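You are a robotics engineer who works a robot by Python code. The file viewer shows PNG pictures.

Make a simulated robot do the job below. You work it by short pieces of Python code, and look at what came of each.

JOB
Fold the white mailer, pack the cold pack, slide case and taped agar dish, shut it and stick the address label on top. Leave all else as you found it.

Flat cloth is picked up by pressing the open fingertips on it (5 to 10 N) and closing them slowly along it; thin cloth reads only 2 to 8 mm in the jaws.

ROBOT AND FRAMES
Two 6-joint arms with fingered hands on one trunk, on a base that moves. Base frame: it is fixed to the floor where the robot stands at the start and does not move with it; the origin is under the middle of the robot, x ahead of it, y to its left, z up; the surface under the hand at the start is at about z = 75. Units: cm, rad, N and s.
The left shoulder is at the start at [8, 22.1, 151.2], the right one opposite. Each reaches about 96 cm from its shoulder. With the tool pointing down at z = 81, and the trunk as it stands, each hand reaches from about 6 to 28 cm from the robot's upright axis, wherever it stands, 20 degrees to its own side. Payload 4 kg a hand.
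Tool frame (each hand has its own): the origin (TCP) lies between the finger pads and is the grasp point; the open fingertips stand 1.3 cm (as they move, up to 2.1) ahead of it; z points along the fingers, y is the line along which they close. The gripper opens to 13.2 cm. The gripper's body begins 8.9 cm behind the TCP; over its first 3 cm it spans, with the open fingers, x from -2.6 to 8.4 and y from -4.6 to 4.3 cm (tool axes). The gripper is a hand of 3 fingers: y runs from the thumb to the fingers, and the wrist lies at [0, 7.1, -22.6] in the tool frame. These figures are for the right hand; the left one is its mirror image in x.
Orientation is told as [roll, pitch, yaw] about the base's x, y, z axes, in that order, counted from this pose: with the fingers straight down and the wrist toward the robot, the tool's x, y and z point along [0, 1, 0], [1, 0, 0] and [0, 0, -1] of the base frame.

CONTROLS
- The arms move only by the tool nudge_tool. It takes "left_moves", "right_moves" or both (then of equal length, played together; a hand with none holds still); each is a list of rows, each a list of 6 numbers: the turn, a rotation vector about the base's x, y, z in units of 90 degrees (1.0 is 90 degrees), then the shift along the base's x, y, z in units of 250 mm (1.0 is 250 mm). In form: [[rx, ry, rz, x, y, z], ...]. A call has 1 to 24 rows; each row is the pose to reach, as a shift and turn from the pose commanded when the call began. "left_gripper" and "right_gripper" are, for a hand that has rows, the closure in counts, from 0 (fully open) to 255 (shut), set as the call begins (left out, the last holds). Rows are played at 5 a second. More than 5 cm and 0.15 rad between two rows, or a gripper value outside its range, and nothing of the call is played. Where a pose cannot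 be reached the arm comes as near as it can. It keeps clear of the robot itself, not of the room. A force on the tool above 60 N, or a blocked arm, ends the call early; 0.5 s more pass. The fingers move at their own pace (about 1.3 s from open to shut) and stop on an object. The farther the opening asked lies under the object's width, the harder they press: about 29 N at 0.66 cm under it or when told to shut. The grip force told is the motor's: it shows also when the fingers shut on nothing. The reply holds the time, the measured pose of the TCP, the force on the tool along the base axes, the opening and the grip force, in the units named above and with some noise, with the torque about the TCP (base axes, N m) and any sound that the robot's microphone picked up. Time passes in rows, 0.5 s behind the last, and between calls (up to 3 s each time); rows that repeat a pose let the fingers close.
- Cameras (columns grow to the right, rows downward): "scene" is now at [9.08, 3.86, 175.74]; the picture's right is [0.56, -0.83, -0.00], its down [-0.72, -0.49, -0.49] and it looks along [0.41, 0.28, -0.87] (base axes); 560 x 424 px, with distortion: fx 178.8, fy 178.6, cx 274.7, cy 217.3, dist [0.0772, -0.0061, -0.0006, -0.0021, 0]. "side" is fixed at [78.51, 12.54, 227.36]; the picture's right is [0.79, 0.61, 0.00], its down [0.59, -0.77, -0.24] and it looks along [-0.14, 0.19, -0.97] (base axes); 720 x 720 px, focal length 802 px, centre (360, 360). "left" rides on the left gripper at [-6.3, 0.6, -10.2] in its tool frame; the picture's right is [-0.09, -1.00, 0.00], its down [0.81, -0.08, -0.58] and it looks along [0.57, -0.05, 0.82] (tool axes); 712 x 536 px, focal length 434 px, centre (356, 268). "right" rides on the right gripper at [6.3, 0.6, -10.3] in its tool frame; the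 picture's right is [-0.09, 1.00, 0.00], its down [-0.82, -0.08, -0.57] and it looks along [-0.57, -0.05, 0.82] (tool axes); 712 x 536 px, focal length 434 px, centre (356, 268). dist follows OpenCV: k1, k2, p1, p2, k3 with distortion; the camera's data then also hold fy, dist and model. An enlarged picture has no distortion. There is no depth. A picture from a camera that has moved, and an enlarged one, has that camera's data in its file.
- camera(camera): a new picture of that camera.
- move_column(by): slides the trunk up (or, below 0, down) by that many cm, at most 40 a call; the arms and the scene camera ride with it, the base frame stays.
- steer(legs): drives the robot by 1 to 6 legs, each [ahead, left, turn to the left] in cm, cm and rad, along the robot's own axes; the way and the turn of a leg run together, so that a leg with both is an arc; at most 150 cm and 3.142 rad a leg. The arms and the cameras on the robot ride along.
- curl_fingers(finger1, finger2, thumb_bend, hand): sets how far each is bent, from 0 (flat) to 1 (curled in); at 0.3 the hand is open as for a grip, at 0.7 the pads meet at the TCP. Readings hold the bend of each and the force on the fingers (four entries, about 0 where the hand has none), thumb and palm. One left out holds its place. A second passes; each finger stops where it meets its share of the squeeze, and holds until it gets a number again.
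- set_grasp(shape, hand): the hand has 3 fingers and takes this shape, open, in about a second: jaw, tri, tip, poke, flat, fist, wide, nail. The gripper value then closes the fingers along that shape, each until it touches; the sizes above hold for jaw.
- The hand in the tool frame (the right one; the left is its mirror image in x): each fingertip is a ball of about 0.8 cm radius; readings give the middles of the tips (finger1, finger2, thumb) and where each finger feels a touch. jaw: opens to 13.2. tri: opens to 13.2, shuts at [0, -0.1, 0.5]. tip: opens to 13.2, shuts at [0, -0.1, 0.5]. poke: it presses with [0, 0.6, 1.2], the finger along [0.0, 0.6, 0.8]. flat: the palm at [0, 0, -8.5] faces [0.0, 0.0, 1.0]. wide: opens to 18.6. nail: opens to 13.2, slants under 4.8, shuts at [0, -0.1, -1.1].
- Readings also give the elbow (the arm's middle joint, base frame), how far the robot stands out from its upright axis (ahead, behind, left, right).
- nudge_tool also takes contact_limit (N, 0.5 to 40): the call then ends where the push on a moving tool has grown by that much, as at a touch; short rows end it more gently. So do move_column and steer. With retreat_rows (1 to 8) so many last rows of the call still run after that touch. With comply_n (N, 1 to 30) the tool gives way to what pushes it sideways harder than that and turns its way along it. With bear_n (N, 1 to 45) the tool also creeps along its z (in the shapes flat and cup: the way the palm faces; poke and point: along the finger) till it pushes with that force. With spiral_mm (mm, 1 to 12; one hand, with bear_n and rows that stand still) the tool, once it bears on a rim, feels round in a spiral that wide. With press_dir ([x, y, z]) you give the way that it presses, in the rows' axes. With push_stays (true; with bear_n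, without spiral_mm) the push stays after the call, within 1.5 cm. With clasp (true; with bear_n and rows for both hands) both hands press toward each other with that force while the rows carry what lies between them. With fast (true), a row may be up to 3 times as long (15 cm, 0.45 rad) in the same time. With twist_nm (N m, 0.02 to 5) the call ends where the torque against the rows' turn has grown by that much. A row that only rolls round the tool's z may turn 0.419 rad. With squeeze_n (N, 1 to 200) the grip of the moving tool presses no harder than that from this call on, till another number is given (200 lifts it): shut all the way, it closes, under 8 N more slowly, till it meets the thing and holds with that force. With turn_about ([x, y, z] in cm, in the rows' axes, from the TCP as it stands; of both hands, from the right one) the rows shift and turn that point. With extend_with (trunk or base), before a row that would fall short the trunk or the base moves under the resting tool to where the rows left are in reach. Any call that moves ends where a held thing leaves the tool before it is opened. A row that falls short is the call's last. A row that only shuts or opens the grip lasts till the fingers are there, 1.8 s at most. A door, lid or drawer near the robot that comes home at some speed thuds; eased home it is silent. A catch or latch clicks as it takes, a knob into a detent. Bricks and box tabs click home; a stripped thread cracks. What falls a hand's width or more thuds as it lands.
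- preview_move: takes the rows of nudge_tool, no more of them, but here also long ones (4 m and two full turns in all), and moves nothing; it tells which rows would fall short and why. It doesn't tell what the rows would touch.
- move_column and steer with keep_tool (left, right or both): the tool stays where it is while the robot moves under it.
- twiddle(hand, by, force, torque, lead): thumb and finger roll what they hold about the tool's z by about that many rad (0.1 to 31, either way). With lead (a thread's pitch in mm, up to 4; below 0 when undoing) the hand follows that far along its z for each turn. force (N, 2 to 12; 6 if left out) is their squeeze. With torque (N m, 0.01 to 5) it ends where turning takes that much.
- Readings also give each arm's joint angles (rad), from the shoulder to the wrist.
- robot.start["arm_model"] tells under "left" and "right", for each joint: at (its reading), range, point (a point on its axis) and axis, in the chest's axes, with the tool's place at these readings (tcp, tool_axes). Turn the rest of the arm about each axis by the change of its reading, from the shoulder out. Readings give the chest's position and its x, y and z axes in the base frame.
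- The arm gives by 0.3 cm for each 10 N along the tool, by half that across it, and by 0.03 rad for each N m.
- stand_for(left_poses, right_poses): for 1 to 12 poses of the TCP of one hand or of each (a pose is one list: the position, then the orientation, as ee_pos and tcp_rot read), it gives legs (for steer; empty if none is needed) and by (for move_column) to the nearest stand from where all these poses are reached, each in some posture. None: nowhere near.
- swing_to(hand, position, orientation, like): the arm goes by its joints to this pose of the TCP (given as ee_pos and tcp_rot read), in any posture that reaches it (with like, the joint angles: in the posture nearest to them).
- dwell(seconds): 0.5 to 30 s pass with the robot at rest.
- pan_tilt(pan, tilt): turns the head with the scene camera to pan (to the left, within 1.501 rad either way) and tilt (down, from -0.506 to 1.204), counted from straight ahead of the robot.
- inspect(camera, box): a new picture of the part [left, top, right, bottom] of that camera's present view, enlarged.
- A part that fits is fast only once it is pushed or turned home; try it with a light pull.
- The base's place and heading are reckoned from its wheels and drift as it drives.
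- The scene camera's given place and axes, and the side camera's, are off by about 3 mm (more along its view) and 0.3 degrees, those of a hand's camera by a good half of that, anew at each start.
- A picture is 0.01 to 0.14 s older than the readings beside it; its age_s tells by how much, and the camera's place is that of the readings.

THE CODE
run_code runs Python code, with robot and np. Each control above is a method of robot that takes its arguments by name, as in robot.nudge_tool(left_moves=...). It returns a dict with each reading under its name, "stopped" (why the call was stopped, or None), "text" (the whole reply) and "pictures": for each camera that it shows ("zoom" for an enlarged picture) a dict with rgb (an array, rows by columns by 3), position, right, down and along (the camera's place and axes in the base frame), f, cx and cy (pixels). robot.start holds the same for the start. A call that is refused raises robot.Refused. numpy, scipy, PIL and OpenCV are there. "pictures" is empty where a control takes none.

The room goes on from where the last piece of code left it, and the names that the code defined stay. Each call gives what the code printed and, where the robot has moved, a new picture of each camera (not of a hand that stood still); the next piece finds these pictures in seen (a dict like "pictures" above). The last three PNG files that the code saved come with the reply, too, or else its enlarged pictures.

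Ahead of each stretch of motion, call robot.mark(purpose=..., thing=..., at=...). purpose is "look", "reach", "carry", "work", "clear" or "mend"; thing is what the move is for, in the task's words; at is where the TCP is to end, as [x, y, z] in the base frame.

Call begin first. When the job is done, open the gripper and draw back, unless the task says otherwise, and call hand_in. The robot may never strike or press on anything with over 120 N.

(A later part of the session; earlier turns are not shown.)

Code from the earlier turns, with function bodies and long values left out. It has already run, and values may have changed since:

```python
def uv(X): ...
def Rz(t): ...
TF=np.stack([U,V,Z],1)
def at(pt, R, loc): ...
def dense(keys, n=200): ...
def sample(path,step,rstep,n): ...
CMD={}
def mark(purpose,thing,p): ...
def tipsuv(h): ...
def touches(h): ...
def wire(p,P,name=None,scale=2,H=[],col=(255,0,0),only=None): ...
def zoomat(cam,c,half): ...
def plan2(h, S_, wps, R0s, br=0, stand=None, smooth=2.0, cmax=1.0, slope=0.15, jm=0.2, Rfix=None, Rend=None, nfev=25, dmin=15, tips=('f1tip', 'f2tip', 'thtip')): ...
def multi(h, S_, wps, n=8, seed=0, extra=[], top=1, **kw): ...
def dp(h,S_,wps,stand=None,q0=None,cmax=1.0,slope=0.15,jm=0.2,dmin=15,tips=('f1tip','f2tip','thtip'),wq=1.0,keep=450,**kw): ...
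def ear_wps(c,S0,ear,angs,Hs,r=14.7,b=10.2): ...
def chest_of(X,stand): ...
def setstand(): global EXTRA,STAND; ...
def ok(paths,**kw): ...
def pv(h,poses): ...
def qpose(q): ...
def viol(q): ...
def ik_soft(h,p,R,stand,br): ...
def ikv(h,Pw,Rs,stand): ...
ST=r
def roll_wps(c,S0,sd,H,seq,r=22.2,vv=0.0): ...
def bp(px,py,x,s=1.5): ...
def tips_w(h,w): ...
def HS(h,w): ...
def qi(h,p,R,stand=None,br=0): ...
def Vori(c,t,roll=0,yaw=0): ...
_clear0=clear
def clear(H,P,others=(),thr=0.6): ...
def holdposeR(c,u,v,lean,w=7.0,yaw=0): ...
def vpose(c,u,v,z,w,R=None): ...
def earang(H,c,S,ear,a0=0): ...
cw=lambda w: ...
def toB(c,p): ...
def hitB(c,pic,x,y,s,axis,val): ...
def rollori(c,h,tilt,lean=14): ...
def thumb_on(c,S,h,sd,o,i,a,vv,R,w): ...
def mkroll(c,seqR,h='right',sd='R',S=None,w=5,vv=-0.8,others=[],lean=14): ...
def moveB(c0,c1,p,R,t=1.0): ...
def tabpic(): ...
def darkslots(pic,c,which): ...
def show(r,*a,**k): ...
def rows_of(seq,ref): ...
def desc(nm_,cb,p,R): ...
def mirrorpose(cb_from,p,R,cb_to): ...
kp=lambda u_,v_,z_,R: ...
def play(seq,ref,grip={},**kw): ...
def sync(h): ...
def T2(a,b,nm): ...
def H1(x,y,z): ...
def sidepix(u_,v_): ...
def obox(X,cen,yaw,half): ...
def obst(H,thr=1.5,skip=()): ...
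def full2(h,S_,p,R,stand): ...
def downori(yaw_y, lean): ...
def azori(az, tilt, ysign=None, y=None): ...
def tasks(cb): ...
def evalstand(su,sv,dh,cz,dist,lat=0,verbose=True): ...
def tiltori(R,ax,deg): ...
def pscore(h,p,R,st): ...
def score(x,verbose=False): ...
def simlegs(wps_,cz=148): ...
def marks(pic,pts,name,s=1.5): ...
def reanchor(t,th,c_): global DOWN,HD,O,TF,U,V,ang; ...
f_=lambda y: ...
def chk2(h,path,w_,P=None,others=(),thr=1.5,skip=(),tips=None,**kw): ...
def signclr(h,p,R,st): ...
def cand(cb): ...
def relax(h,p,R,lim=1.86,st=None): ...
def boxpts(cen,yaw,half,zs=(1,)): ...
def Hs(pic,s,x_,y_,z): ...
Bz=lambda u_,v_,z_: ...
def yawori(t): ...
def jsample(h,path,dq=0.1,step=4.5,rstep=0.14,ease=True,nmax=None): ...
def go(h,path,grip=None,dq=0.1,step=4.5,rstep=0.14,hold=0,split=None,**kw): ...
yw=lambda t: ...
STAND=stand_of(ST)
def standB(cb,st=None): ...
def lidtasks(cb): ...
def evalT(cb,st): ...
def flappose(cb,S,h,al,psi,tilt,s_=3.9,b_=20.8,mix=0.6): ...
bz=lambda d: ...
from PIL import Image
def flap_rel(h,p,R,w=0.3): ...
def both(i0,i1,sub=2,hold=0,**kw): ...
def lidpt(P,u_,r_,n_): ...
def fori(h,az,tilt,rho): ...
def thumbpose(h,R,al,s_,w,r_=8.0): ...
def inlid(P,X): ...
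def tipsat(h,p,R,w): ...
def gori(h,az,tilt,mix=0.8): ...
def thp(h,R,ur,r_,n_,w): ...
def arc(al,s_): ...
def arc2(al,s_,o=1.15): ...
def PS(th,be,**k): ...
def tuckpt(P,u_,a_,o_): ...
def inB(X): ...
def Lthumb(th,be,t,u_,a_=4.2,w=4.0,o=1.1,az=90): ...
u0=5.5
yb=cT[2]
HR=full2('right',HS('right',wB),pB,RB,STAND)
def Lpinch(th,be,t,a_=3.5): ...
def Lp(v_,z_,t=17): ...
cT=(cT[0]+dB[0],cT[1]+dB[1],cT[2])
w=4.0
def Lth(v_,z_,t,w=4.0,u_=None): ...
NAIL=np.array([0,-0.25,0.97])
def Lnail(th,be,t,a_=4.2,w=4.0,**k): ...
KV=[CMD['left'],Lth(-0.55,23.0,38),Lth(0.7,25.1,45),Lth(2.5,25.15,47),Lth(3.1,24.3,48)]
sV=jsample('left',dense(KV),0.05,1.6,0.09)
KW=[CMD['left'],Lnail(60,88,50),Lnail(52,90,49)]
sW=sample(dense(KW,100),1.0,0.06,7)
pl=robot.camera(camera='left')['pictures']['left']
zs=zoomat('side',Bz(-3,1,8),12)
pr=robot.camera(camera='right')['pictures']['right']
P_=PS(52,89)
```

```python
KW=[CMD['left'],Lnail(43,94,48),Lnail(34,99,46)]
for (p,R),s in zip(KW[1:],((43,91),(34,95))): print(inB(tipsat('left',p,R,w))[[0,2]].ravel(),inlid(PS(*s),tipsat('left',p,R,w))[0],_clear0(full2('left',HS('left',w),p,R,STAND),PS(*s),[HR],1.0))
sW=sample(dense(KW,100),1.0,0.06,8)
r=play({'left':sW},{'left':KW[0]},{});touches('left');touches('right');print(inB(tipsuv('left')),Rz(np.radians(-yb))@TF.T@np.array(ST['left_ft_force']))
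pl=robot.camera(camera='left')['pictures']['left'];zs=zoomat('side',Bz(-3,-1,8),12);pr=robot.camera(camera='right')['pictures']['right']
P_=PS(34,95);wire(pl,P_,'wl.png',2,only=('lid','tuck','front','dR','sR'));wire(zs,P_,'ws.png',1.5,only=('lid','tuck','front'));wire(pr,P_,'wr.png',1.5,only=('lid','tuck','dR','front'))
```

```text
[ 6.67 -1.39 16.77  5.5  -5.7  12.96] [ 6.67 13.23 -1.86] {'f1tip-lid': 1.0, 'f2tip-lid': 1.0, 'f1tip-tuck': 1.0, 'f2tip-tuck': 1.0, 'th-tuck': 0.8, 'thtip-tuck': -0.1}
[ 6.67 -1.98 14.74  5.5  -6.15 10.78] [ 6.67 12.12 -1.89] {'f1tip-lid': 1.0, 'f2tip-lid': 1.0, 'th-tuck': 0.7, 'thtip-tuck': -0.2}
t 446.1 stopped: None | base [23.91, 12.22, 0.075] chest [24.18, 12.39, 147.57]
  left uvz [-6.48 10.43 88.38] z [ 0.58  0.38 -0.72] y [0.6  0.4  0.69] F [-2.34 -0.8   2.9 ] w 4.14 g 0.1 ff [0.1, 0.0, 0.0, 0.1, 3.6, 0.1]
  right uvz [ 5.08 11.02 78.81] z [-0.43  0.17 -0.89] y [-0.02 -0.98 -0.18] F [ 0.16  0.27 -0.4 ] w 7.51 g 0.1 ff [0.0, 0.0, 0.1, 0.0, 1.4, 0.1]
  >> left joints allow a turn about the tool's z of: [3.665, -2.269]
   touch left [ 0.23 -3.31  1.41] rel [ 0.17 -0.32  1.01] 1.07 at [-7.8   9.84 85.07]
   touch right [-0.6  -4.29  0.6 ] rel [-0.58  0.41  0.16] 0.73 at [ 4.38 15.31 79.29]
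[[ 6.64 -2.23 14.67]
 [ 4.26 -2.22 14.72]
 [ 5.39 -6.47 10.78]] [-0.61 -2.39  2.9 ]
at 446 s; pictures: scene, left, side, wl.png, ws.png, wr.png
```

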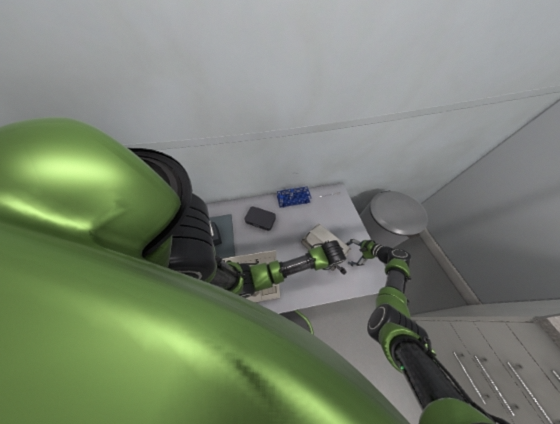

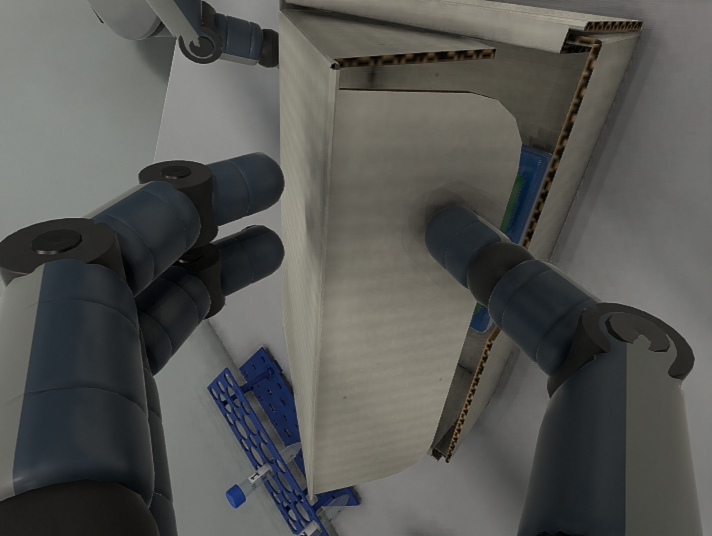

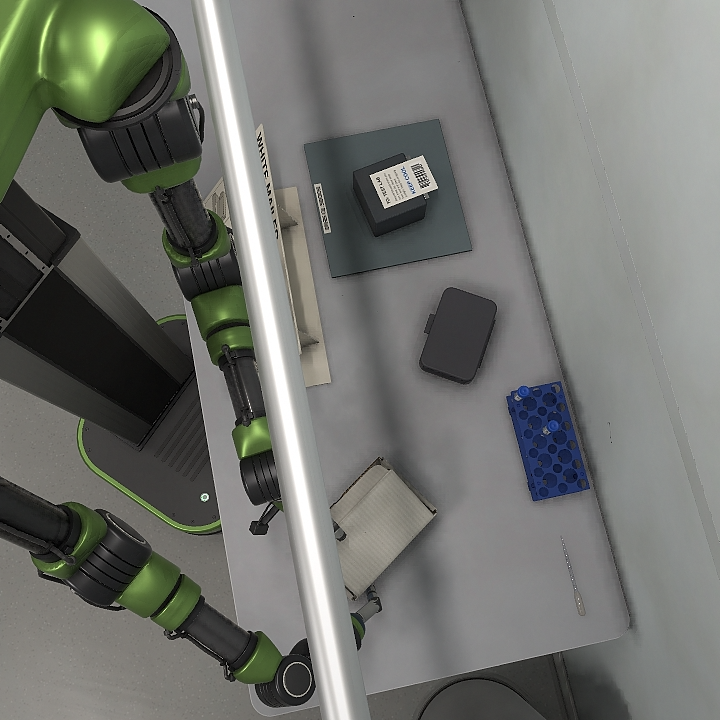

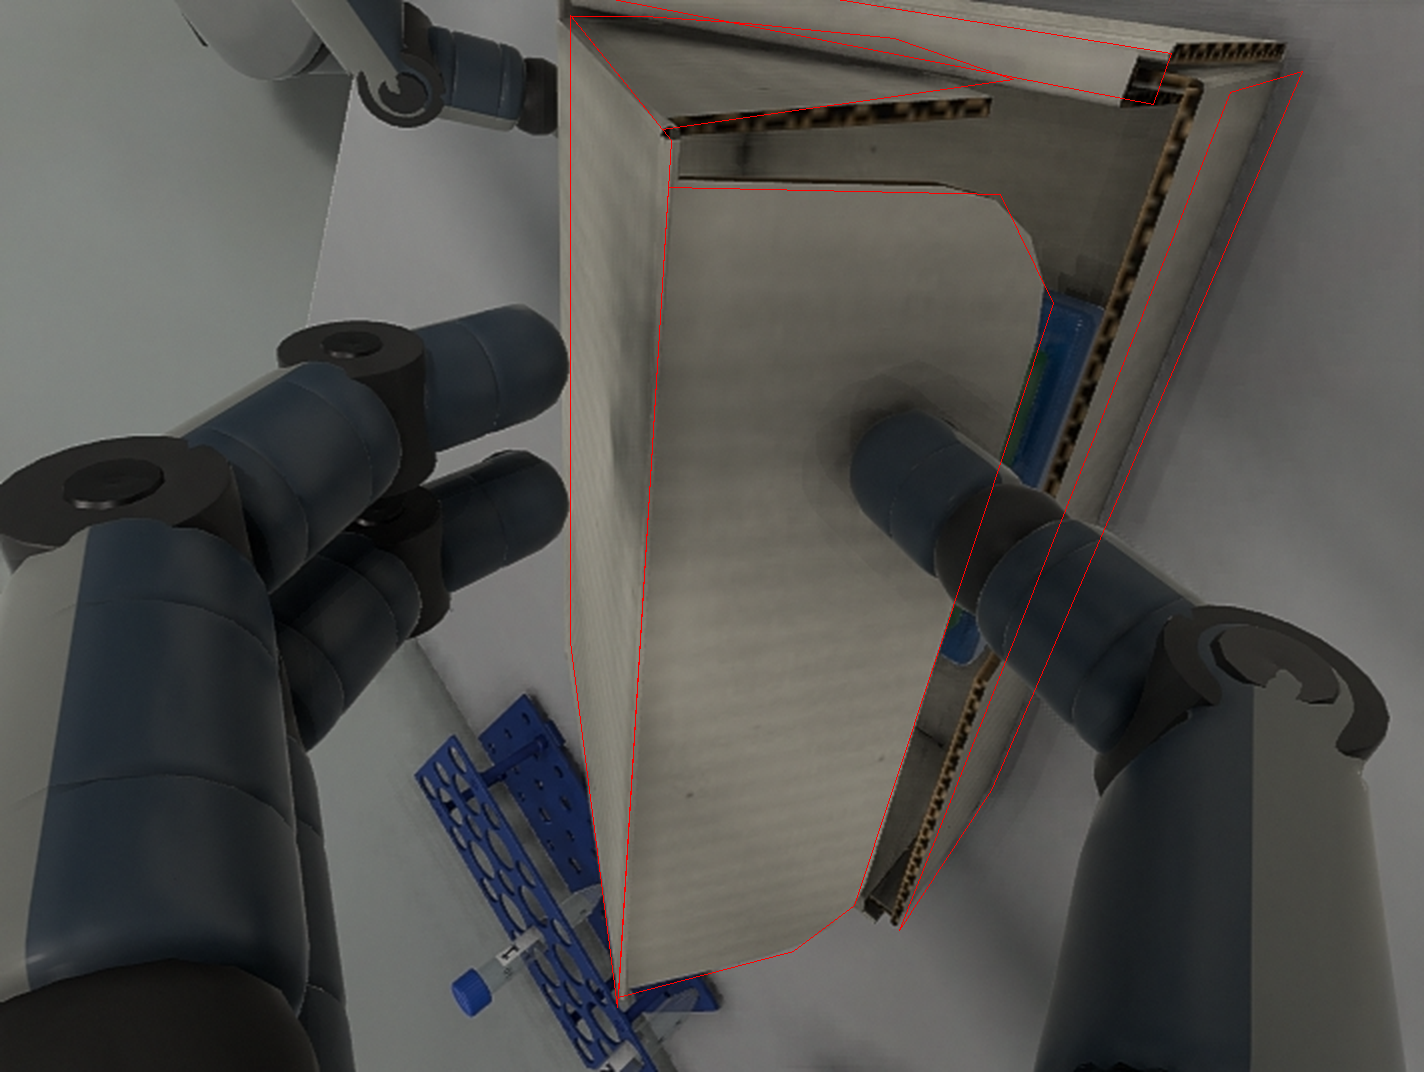

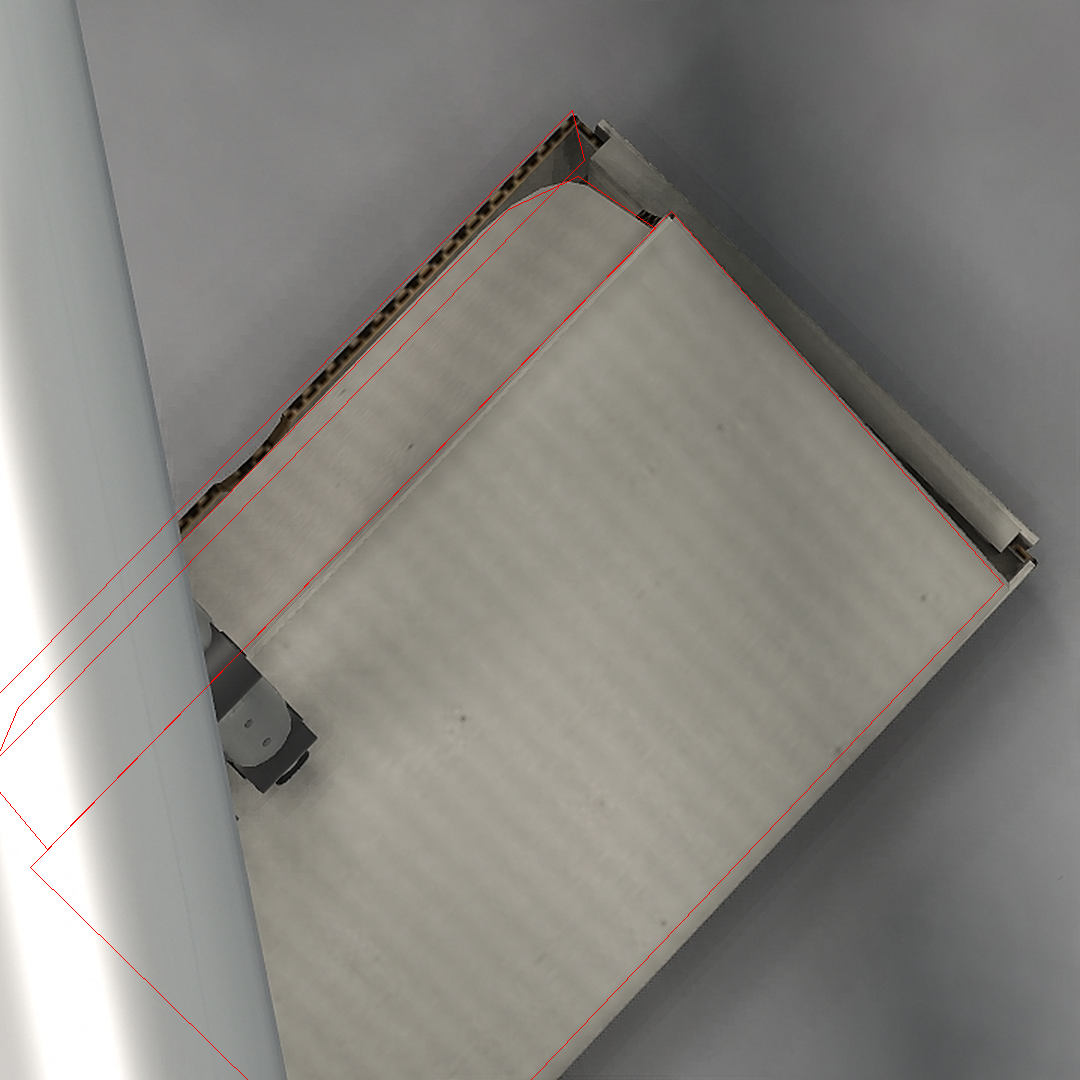

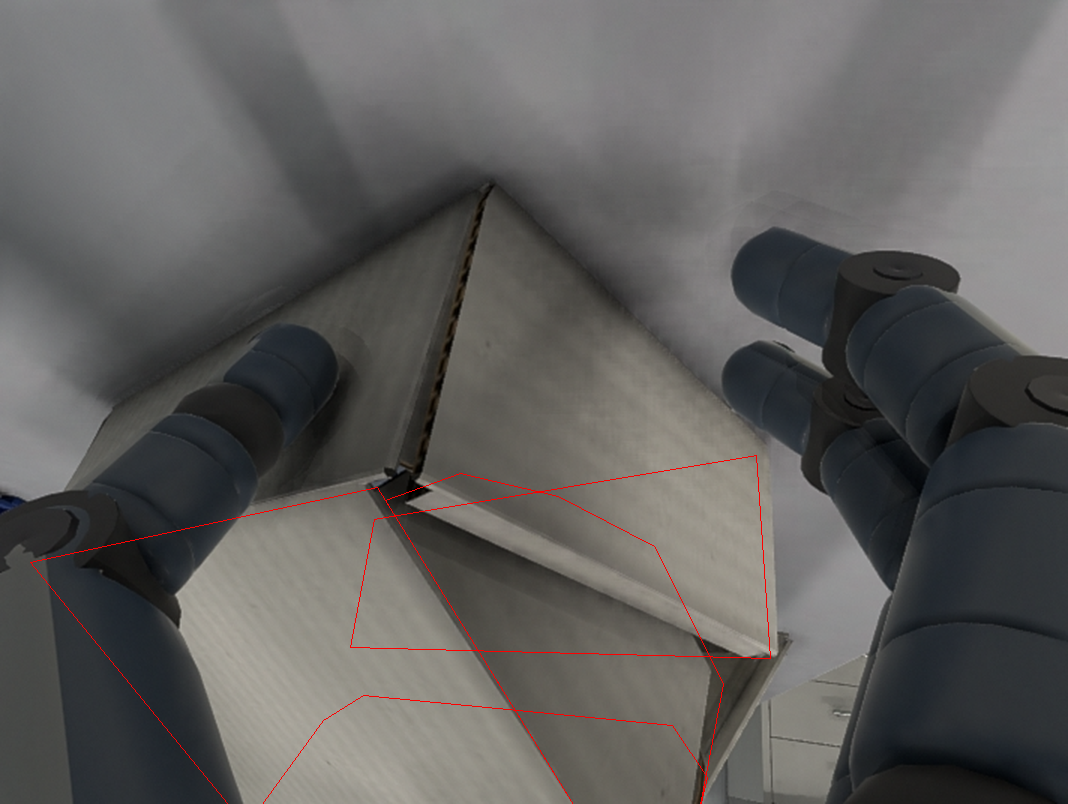

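```python
zs=zoomat('side',Bz(-5,-5.5,8),6.5)
zl=zoomat('left',Bz(8.2,-6.5,7.5),3.5)
zl2=zoomat('left',Bz(-6.5,-6.5,7.5),5)
for z_,nm in ((zs,'z1'),(zl,'z2'),(zl2,'z3')):
    I=Image.fromarray(z_['rgb']);I.resize((int(I.width*1.5),int(I.height*1.5)),Image.LANCZOS).save(nm+'.png')
```

```text
at 446 s; pictures: z1.png, z2.png, z3.png
```

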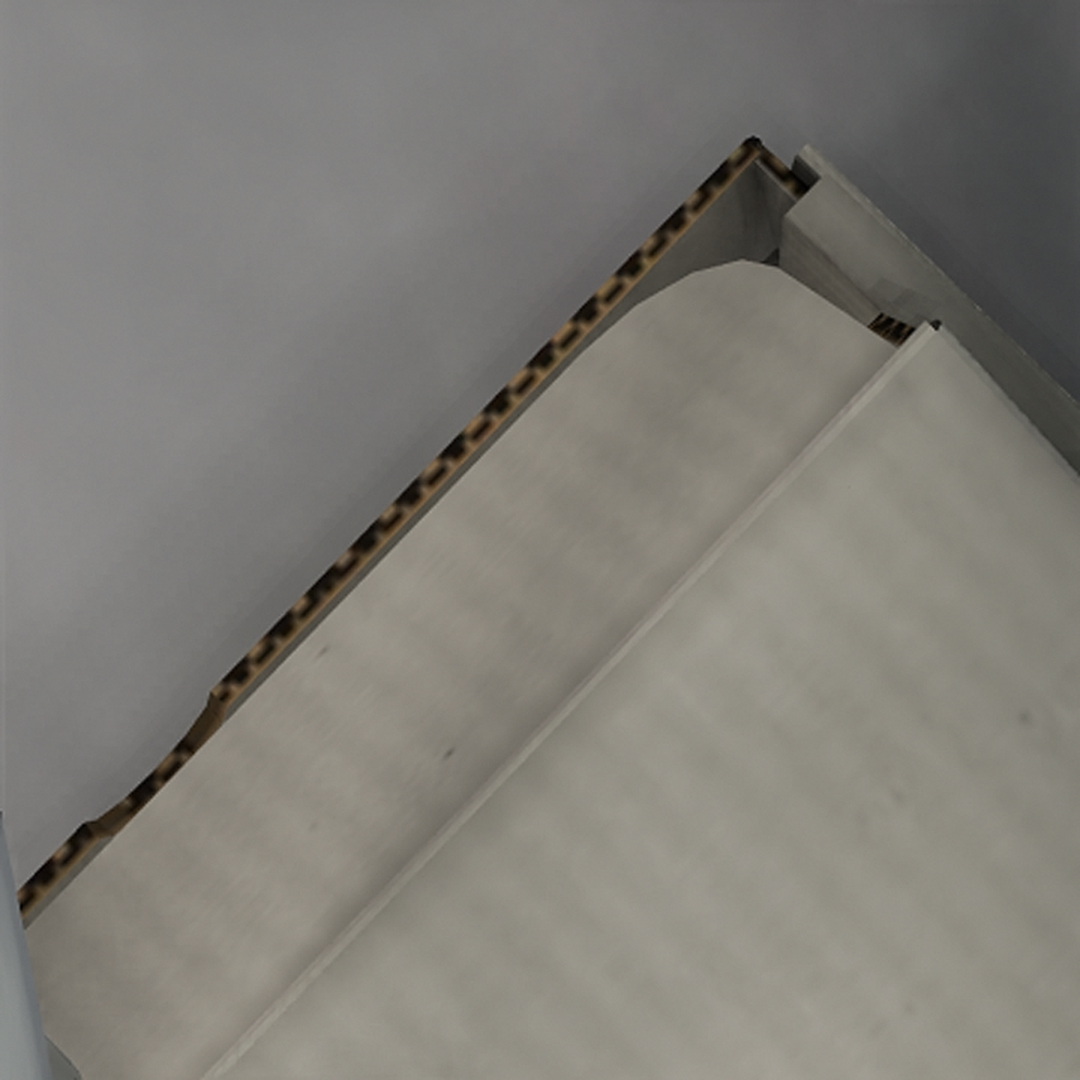

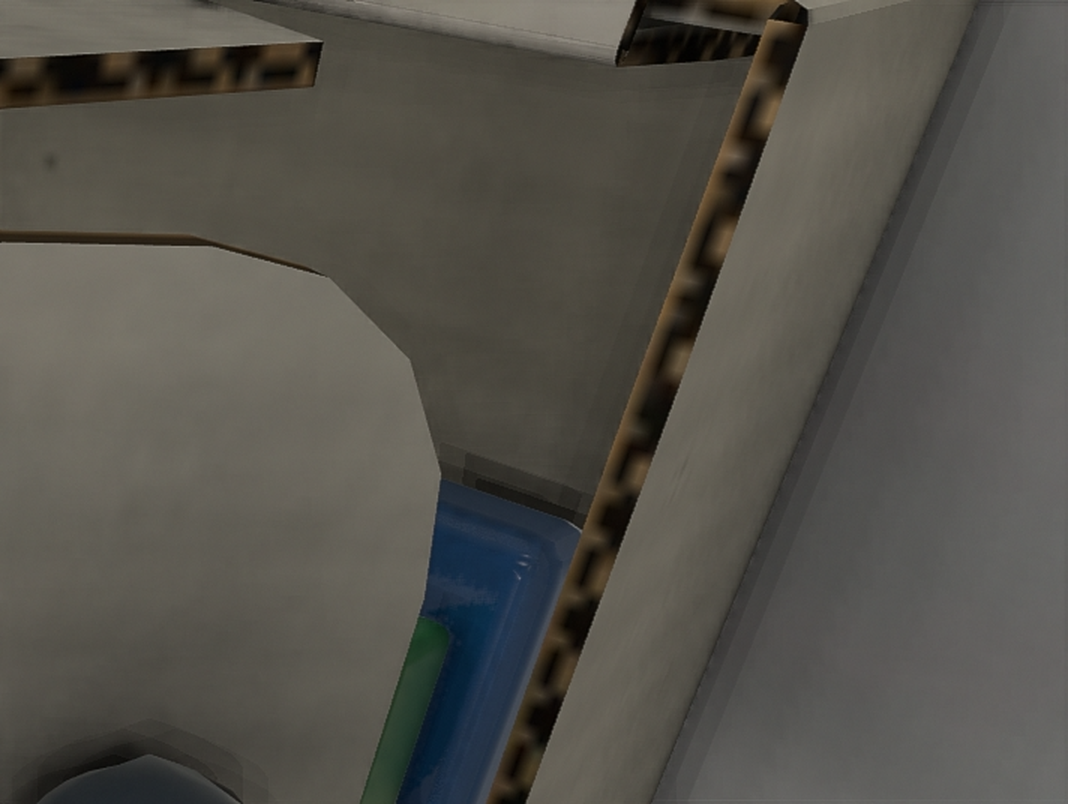

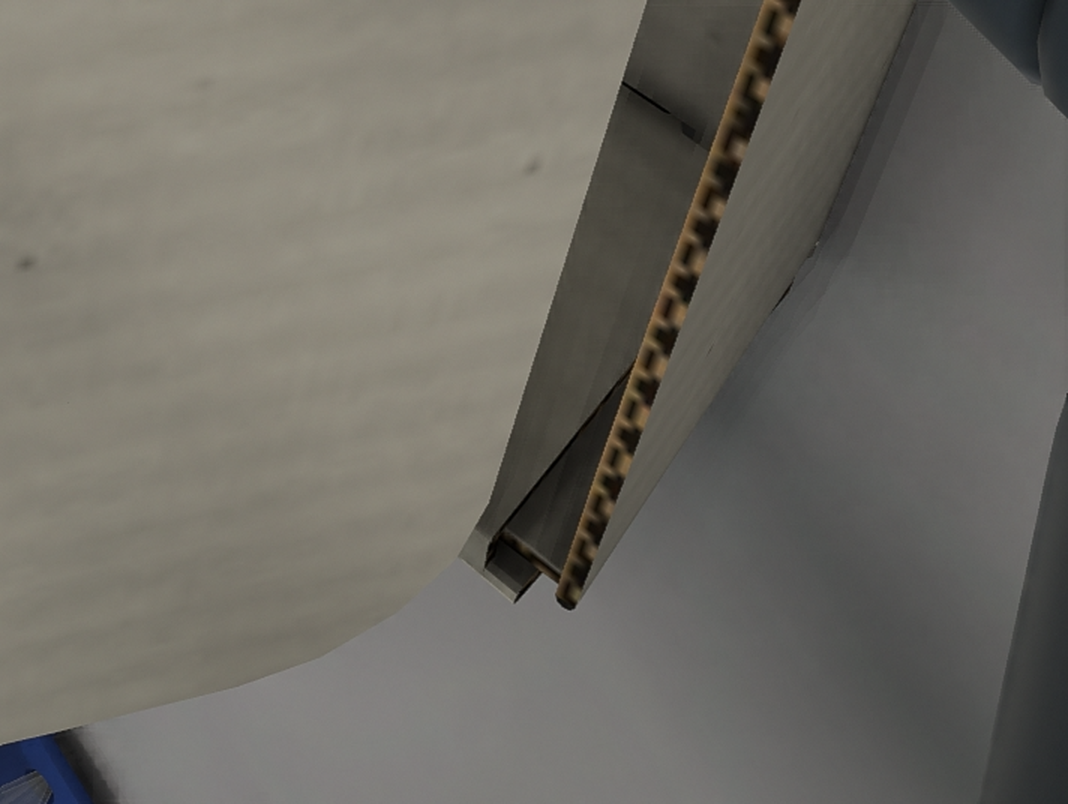

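```python
def ray2(p,s,x,y):
    d=p['along']+((x/s-0.5-p['cx'])/p['f'])*p['right']+((y/s-0.5-p['cy'])/p['f'])*p['down']
    o=toB(cT,uv(p['position']));d=Rz(np.radians(-yb))@TF.T@d;return o,d
def edge2(L):
    A=[];b=[]
    for p,s,x,y in L:
        o,d=ray2(p,s,x,y);n=np.array([-d[2],d[1]]);n/=np.linalg.norm(n);A.append(n);b.append(n@o[1:])
    x,*_=np.linalg.lstsq(np.array(A),np.array(b),rcond=None);return x,np.array(A)@x-np.array(b)
print(toB(cT,uv(zs['position'])),toB(cT,uv(zl['position'])))
for p_,s,x,y in ((zs,1.5,560,372),(zs,1.5,232,712),(zs,1.5,30,928)):
    o,d=ray2(p_,s,x,y);print('side tuck at z=8.2',o+d*(8.2-o[2])/d[2])
print('tuck',edge2([(zs,1.5,560,372),(zs,1.5,232,712),(zl,1.5,426,600),(zl,1.5,361,800),(zl2,1.5,645,2),(zl2,1.5,490,503)]))
print('wall in',edge2([(zs,1.5,560,361),(zs,1.5,232,701),(zl,1.5,765,25),(zl,1.5,489,800),(zl2,1.5,762,2),(zl2,1.5,557,594)]))
print('ridge',edge2([(zs,1.5,930,325),(zs,1.5,215,1075),(pl,2,668,135),(pl,2,622,990)]))
o,d=ray2(zs0:=zoomat('side',Bz(-3,-1,8),12),1.5,1010,583);print('hinge',o+d*(6.4-o[2])/d[2])
```

```text
[  4.25   2.46 152.11] [ 11.73 -11.19  21.08]
side tuck at z=8.2 [-6.6  -6.74  8.2 ]
side tuck at z=8.2 [-0.94 -6.68  8.2 ]
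side tuck at z=8.2 [ 2.55 -6.59  8.2 ]
tuck (array([-6.69,  8.61]), array([ 0.03, -0.03, -0.06, -0.05,  0.01,  0.1 ]))
wall in (array([-6.91,  6.63]), array([ 0.02, -0.03, -0.11, -0.05,  0.01,  0.16]))
ridge (array([-3.65, 13.52]), array([ 0.07, -0.07, -0.06,  0.06]))
hinge [-9.84  7.1   6.4 ]
at 446 s; pictures: 829_zoom.png
```

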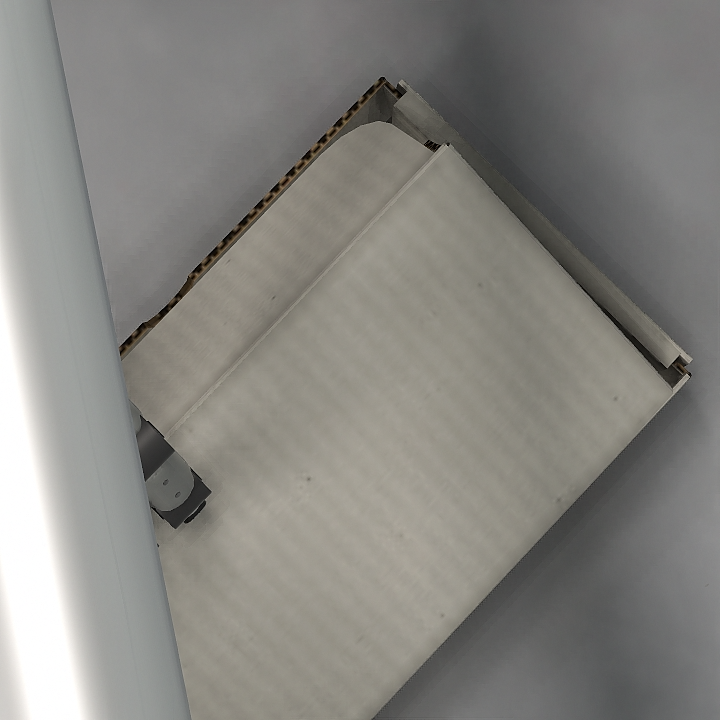

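```python
HG=np.array([7.25,6.4])
def lid2(th,r_,n_):
    t=np.radians(th);return HG+r_*np.array([-np.cos(t),np.sin(t)])+n_*np.array([np.sin(t),np.cos(t)])
th0=np.degrees(np.arctan2(13.52-6.4,7.25+3.65));ta=inB(tipsuv('left'))[2][1:];tc=inB(tipsat('left',*CMD['left'],w))[2][1:]
e1=lid2(th0,1,0)-HG;e2=lid2(th0,0,1)-HG;rt,nt=(ta-HG)@e1,(ta-HG)@e2;OFF=tc-ta;print(th0,rt,nt,OFF)
KX=[CMD['left']]+[Lth(*(lid2(th,rt-dr,nt+dn)+OFF),t) for th,dr,dn,t in ((29.5,0.24,0.05,48),(26.5,0.33,0.12,52),(23.3,0.33,0.2,56))]
for p,R in KX: print(inB(tipsat('left',p,R,w))[[0,2]].ravel(),qi('left',p,R))
for t in (64,66,68,70): print(t,qi('left',*Lth(-7.9,7.8,t)),qi('left',*Lth(-8.5,5.2,t)))
sX=sample(dense(KX,100),1.0,0.06,7)
r=play({'left':sX},{'left':KX[0]},{});touches('left');touches('right');print(inB(tipsuv('left')),Rz(np.radians(-yb))@TF.T@np.array(ST['left_ft_force']))
zs=zoomat('side',Bz(-5,-5.5,8),6.5);zl=zoomat('left',Bz(7.5,-6,8),5)
for z_,nm in ((zs,'z1'),(zl,'z2')):
    I=Image.fromarray(z_['rgb']);I.resize((int(I.width*1.5),int(I.height*1.5)),Image.LANCZOS).save(nm+'.png')
```

```text
33.15301161085301 13.880514456054312 -3.8394957285031195 [0.32 0.  ]
[ 6.67 -1.98 14.74  5.5  -6.15 10.78] q [-0.66 -0.01  1.67 -0.03 -1.6   0.46] m 0.41 D 54 wd 38
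[ 6.67 -1.86 13.63  5.5  -6.16  9.82] q [-0.65  0.01  1.63 -0.01 -1.61  0.45] m 0.40 D 55 wd 39
[ 6.67 -1.65 12.62  5.5  -6.21  9.12] q [-0.63  0.05  1.58  0.02 -1.66  0.43] m 0.35 D 56 wd 40
[ 6.67 -1.52 11.59  5.5  -6.31  8.42] q [-0.62  0.09  1.52  0.04 -1.71  0.42] m 0.30 D 57 wd 42
64 q [-0.6   0.14  1.46  0.1  -1.82  0.41] m 0.19 D 59 wd 43 q [-0.6   0.13  1.39  0.1  -1.75  0.41] m 0.26 D 60 wd 43
66 q [-0.59  0.16  1.43  0.11 -1.85  0.41] m 0.16 D 59 wd 44 q [-0.6   0.15  1.36  0.11 -1.77  0.4 ] m 0.23 D 61 wd 43
68 q [-0.58  0.18  1.4   0.12 -1.87  0.4 ] m 0.13 D 60 wd 45 q [-0.59  0.18  1.33  0.12 -1.8   0.4 ] m 0.21 D 61 wd 44
70 q [-0.58  0.2   1.37  0.14 -1.9   0.4 ] m 0.11 D 60 wd 46 q [-0.58  0.2   1.3   0.13 -1.82  0.39] m 0.18 D 62 wd 45
t 447.8 stopped: None | base [23.91, 12.22, 0.075] chest [24.13, 12.4, 147.57]
  left uvz [-6.32 10.46 85.66] z [ 0.47  0.3  -0.83] y [0.7  0.45 0.56] F [-2.63 -2.62  1.8 ] w 4.1 g 0.0 ff [0.1, 0.0, 0.0, 0.0, 3.6, 0.1]
  right uvz [ 5.14 11.1  78.82] z [-0.43  0.17 -0.89] y [-0.03 -0.98 -0.17] F [ 1.95  1.26 -0.3 ] w 7.6 g 0.1 ff [0.0, 0.0, 0.0, 0.0, 2.6, 0.1]
  >> left joints allow a turn about the tool's z of: [3.491, -2.269]
   touch left [ 0.02 -2.54  1.04] rel [-0.03  0.31  0.65] 0.72 at [-7.61  9.64 83.38]
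   touch right [-0.6  -4.29  0.65] rel [-0.58  0.41  0.21] 0.74 at [ 4.43 15.41 79.24]
[[ 6.72 -1.86 11.53]
 [ 4.34 -1.83 11.58]
 [ 5.45 -6.58  8.5 ]] [ 0.75 -3.63  1.8 ]
at 448 s; pictures: scene, left, side, z1.png, z2.png
```

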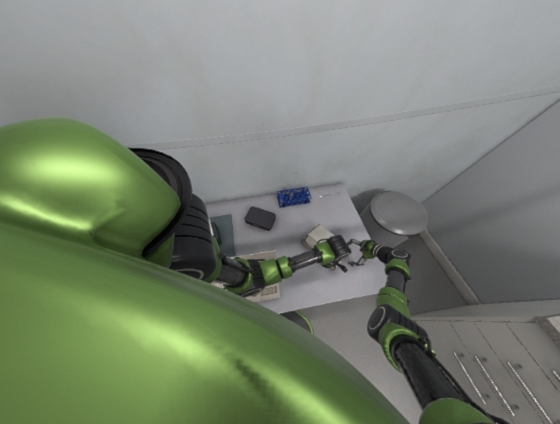

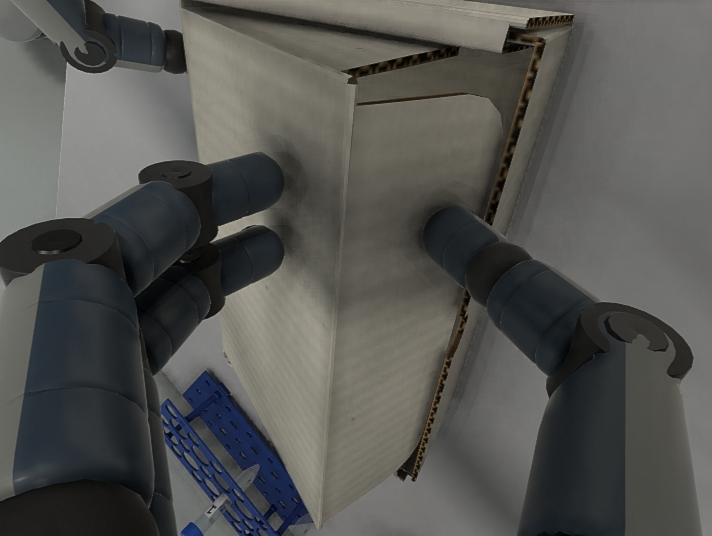

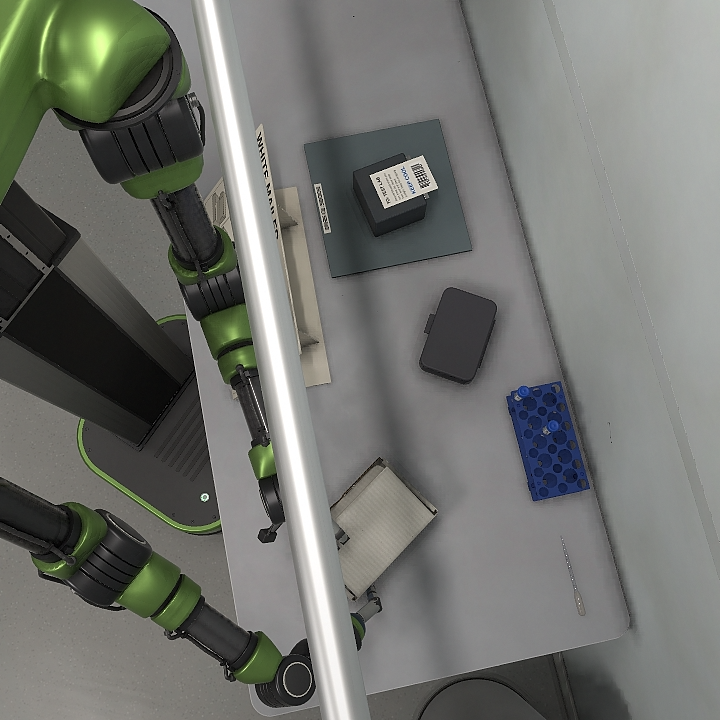

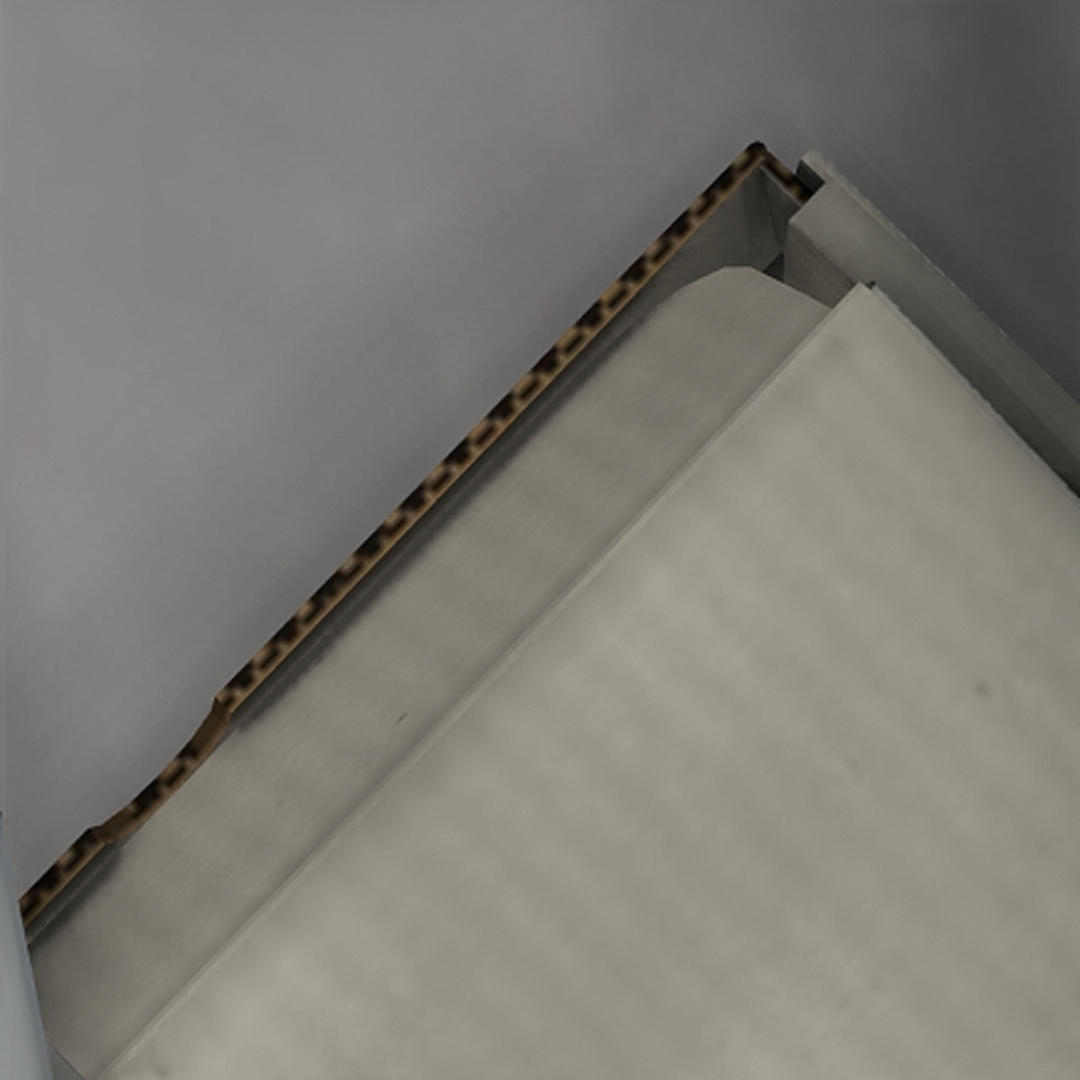

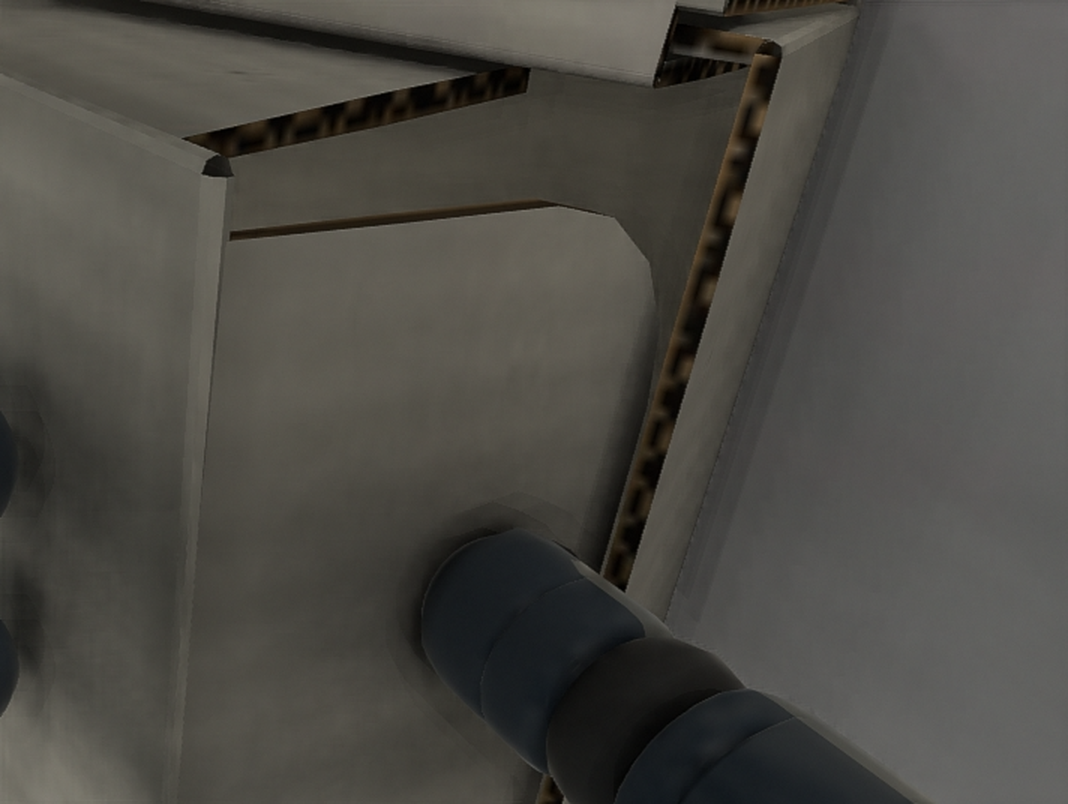

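```python
OFF=np.array([0.2,0.0]);HG=np.array([7.3,6.4])
def Lf(th,t,r_=10.3,n_=1.08,w=4.0):
    R=azori(yb+90,t,'up');v_,z_=lid2(th,r_,n_)+OFF;return at(Bz(u0,v_,z_),R,(0,w/2+0.85,0.47)),R
KY=[CMD['left'],Lth(-6.42,7.95,60),Lf(16.5,67),Lf(11,71,10.45),Lf(5,72,10.5)]
for p,R in KY: print(inB(tipsat('left',p,R,w))[[0,2]].ravel(),qi('left',p,R))
print(_clear0(full2('left',HS('left',w),*Lf(-1,72,10.5),STAND),PS(-1,86),[HR],1.5))
sY=sample(dense(KY,100),0.8,0.06,10)
mark('work','white mailer lid',Lf(-1,72,10.5)[0])
r=play({'left':sY},{'left':KY[0]},{});touches('left');touches('right');print(inB(tipsuv('left')),Rz(np.radians(-yb))@TF.T@np.array(ST['left_ft_force']))
zs=zoomat('side',Bz(-3,-1,8),12);zl=zoomat('left',Bz(6.5,-5,7),6)
for z_,nm in ((zs,'z1'),(zl,'z2')):
    I=Image.fromarray(z_['rgb']);I.resize((int(I.width*1.5),int(I.height*1.5)),Image.LANCZOS).save(nm+'.png')
```

```text
[ 6.67 -1.52 11.59  5.5  -6.31  8.42] q [-0.62  0.09  1.52  0.04 -1.71  0.42] m 0.30 D 57 wd 42
[ 6.67 -1.42 10.78  5.5  -6.42  7.95] q [-0.6   0.13  1.47  0.07 -1.76  0.41] m 0.25 D 58 wd 43
[ 6.67 -2.07 10.36  5.5  -7.38  8.16] q [-0.58  0.18  1.41  0.12 -1.87  0.4 ] m 0.14 D 60 wd 45
[ 6.67 -2.55  9.45  5.5  -8.    7.63] q [-0.57  0.21  1.35  0.14 -1.91  0.4 ] m 0.10 D 61 wd 46
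[ 6.67 -2.87  8.39  5.5  -8.35  6.66] q [-0.57  0.22  1.31  0.15 -1.89  0.39] m 0.12 D 62 wd 46
{'th-front': 0.9, 'thtip-front': 0.4, 'f1-lid': 1.1, 'f1tip-lid': 0.2, 'f2-lid': 1.1, 'f2tip-lid': 0.2}
t 450.2 stopped: None | base [23.91, 12.22, 0.075] chest [24.14, 12.4, 147.58]
  left uvz [-7.31  9.82 83.39] z [ 0.26  0.17 -0.95] y [0.8  0.52 0.31] F [1.33 1.52 4.9 ] w 3.83 g 0.0 ff [1.5, 1.6, 0.0, 0.1, 1.6, 0.1]
  right uvz [ 5.27 11.09 78.9 ] z [-0.43  0.17 -0.89] y [-0.02 -0.98 -0.18] F [0.37 1.1  0.9 ] w 7.52 g 0.1 ff [0.0, 0.0, 0.1, 0.0, 0.0, 0.0]
  >> left joints allow a turn about the tool's z of: [3.491, -2.618]
   touch left [-1.03  2.83  1.49] rel [0.17 0.02 0.92] 0.94 at [-4.11 10.68 82.85]
   touch left [1.16 2.66 1.58] rel [ 0.   -0.02  1.08] 1.08 at [-5.42 12.44 82.72]
   touch left [-0.04 -2.49  1.05] rel [-0.14  0.33  0.68] 0.77 at [-9.    8.67 81.62]
[[ 6.7  -2.77  8.47]
 [ 4.34 -2.91  8.5 ]
 [ 5.4  -8.18  6.91]] [-0.54  1.95  4.9 ]
at 450 s; pictures: scene, left, side, z1.png, z2.png
```

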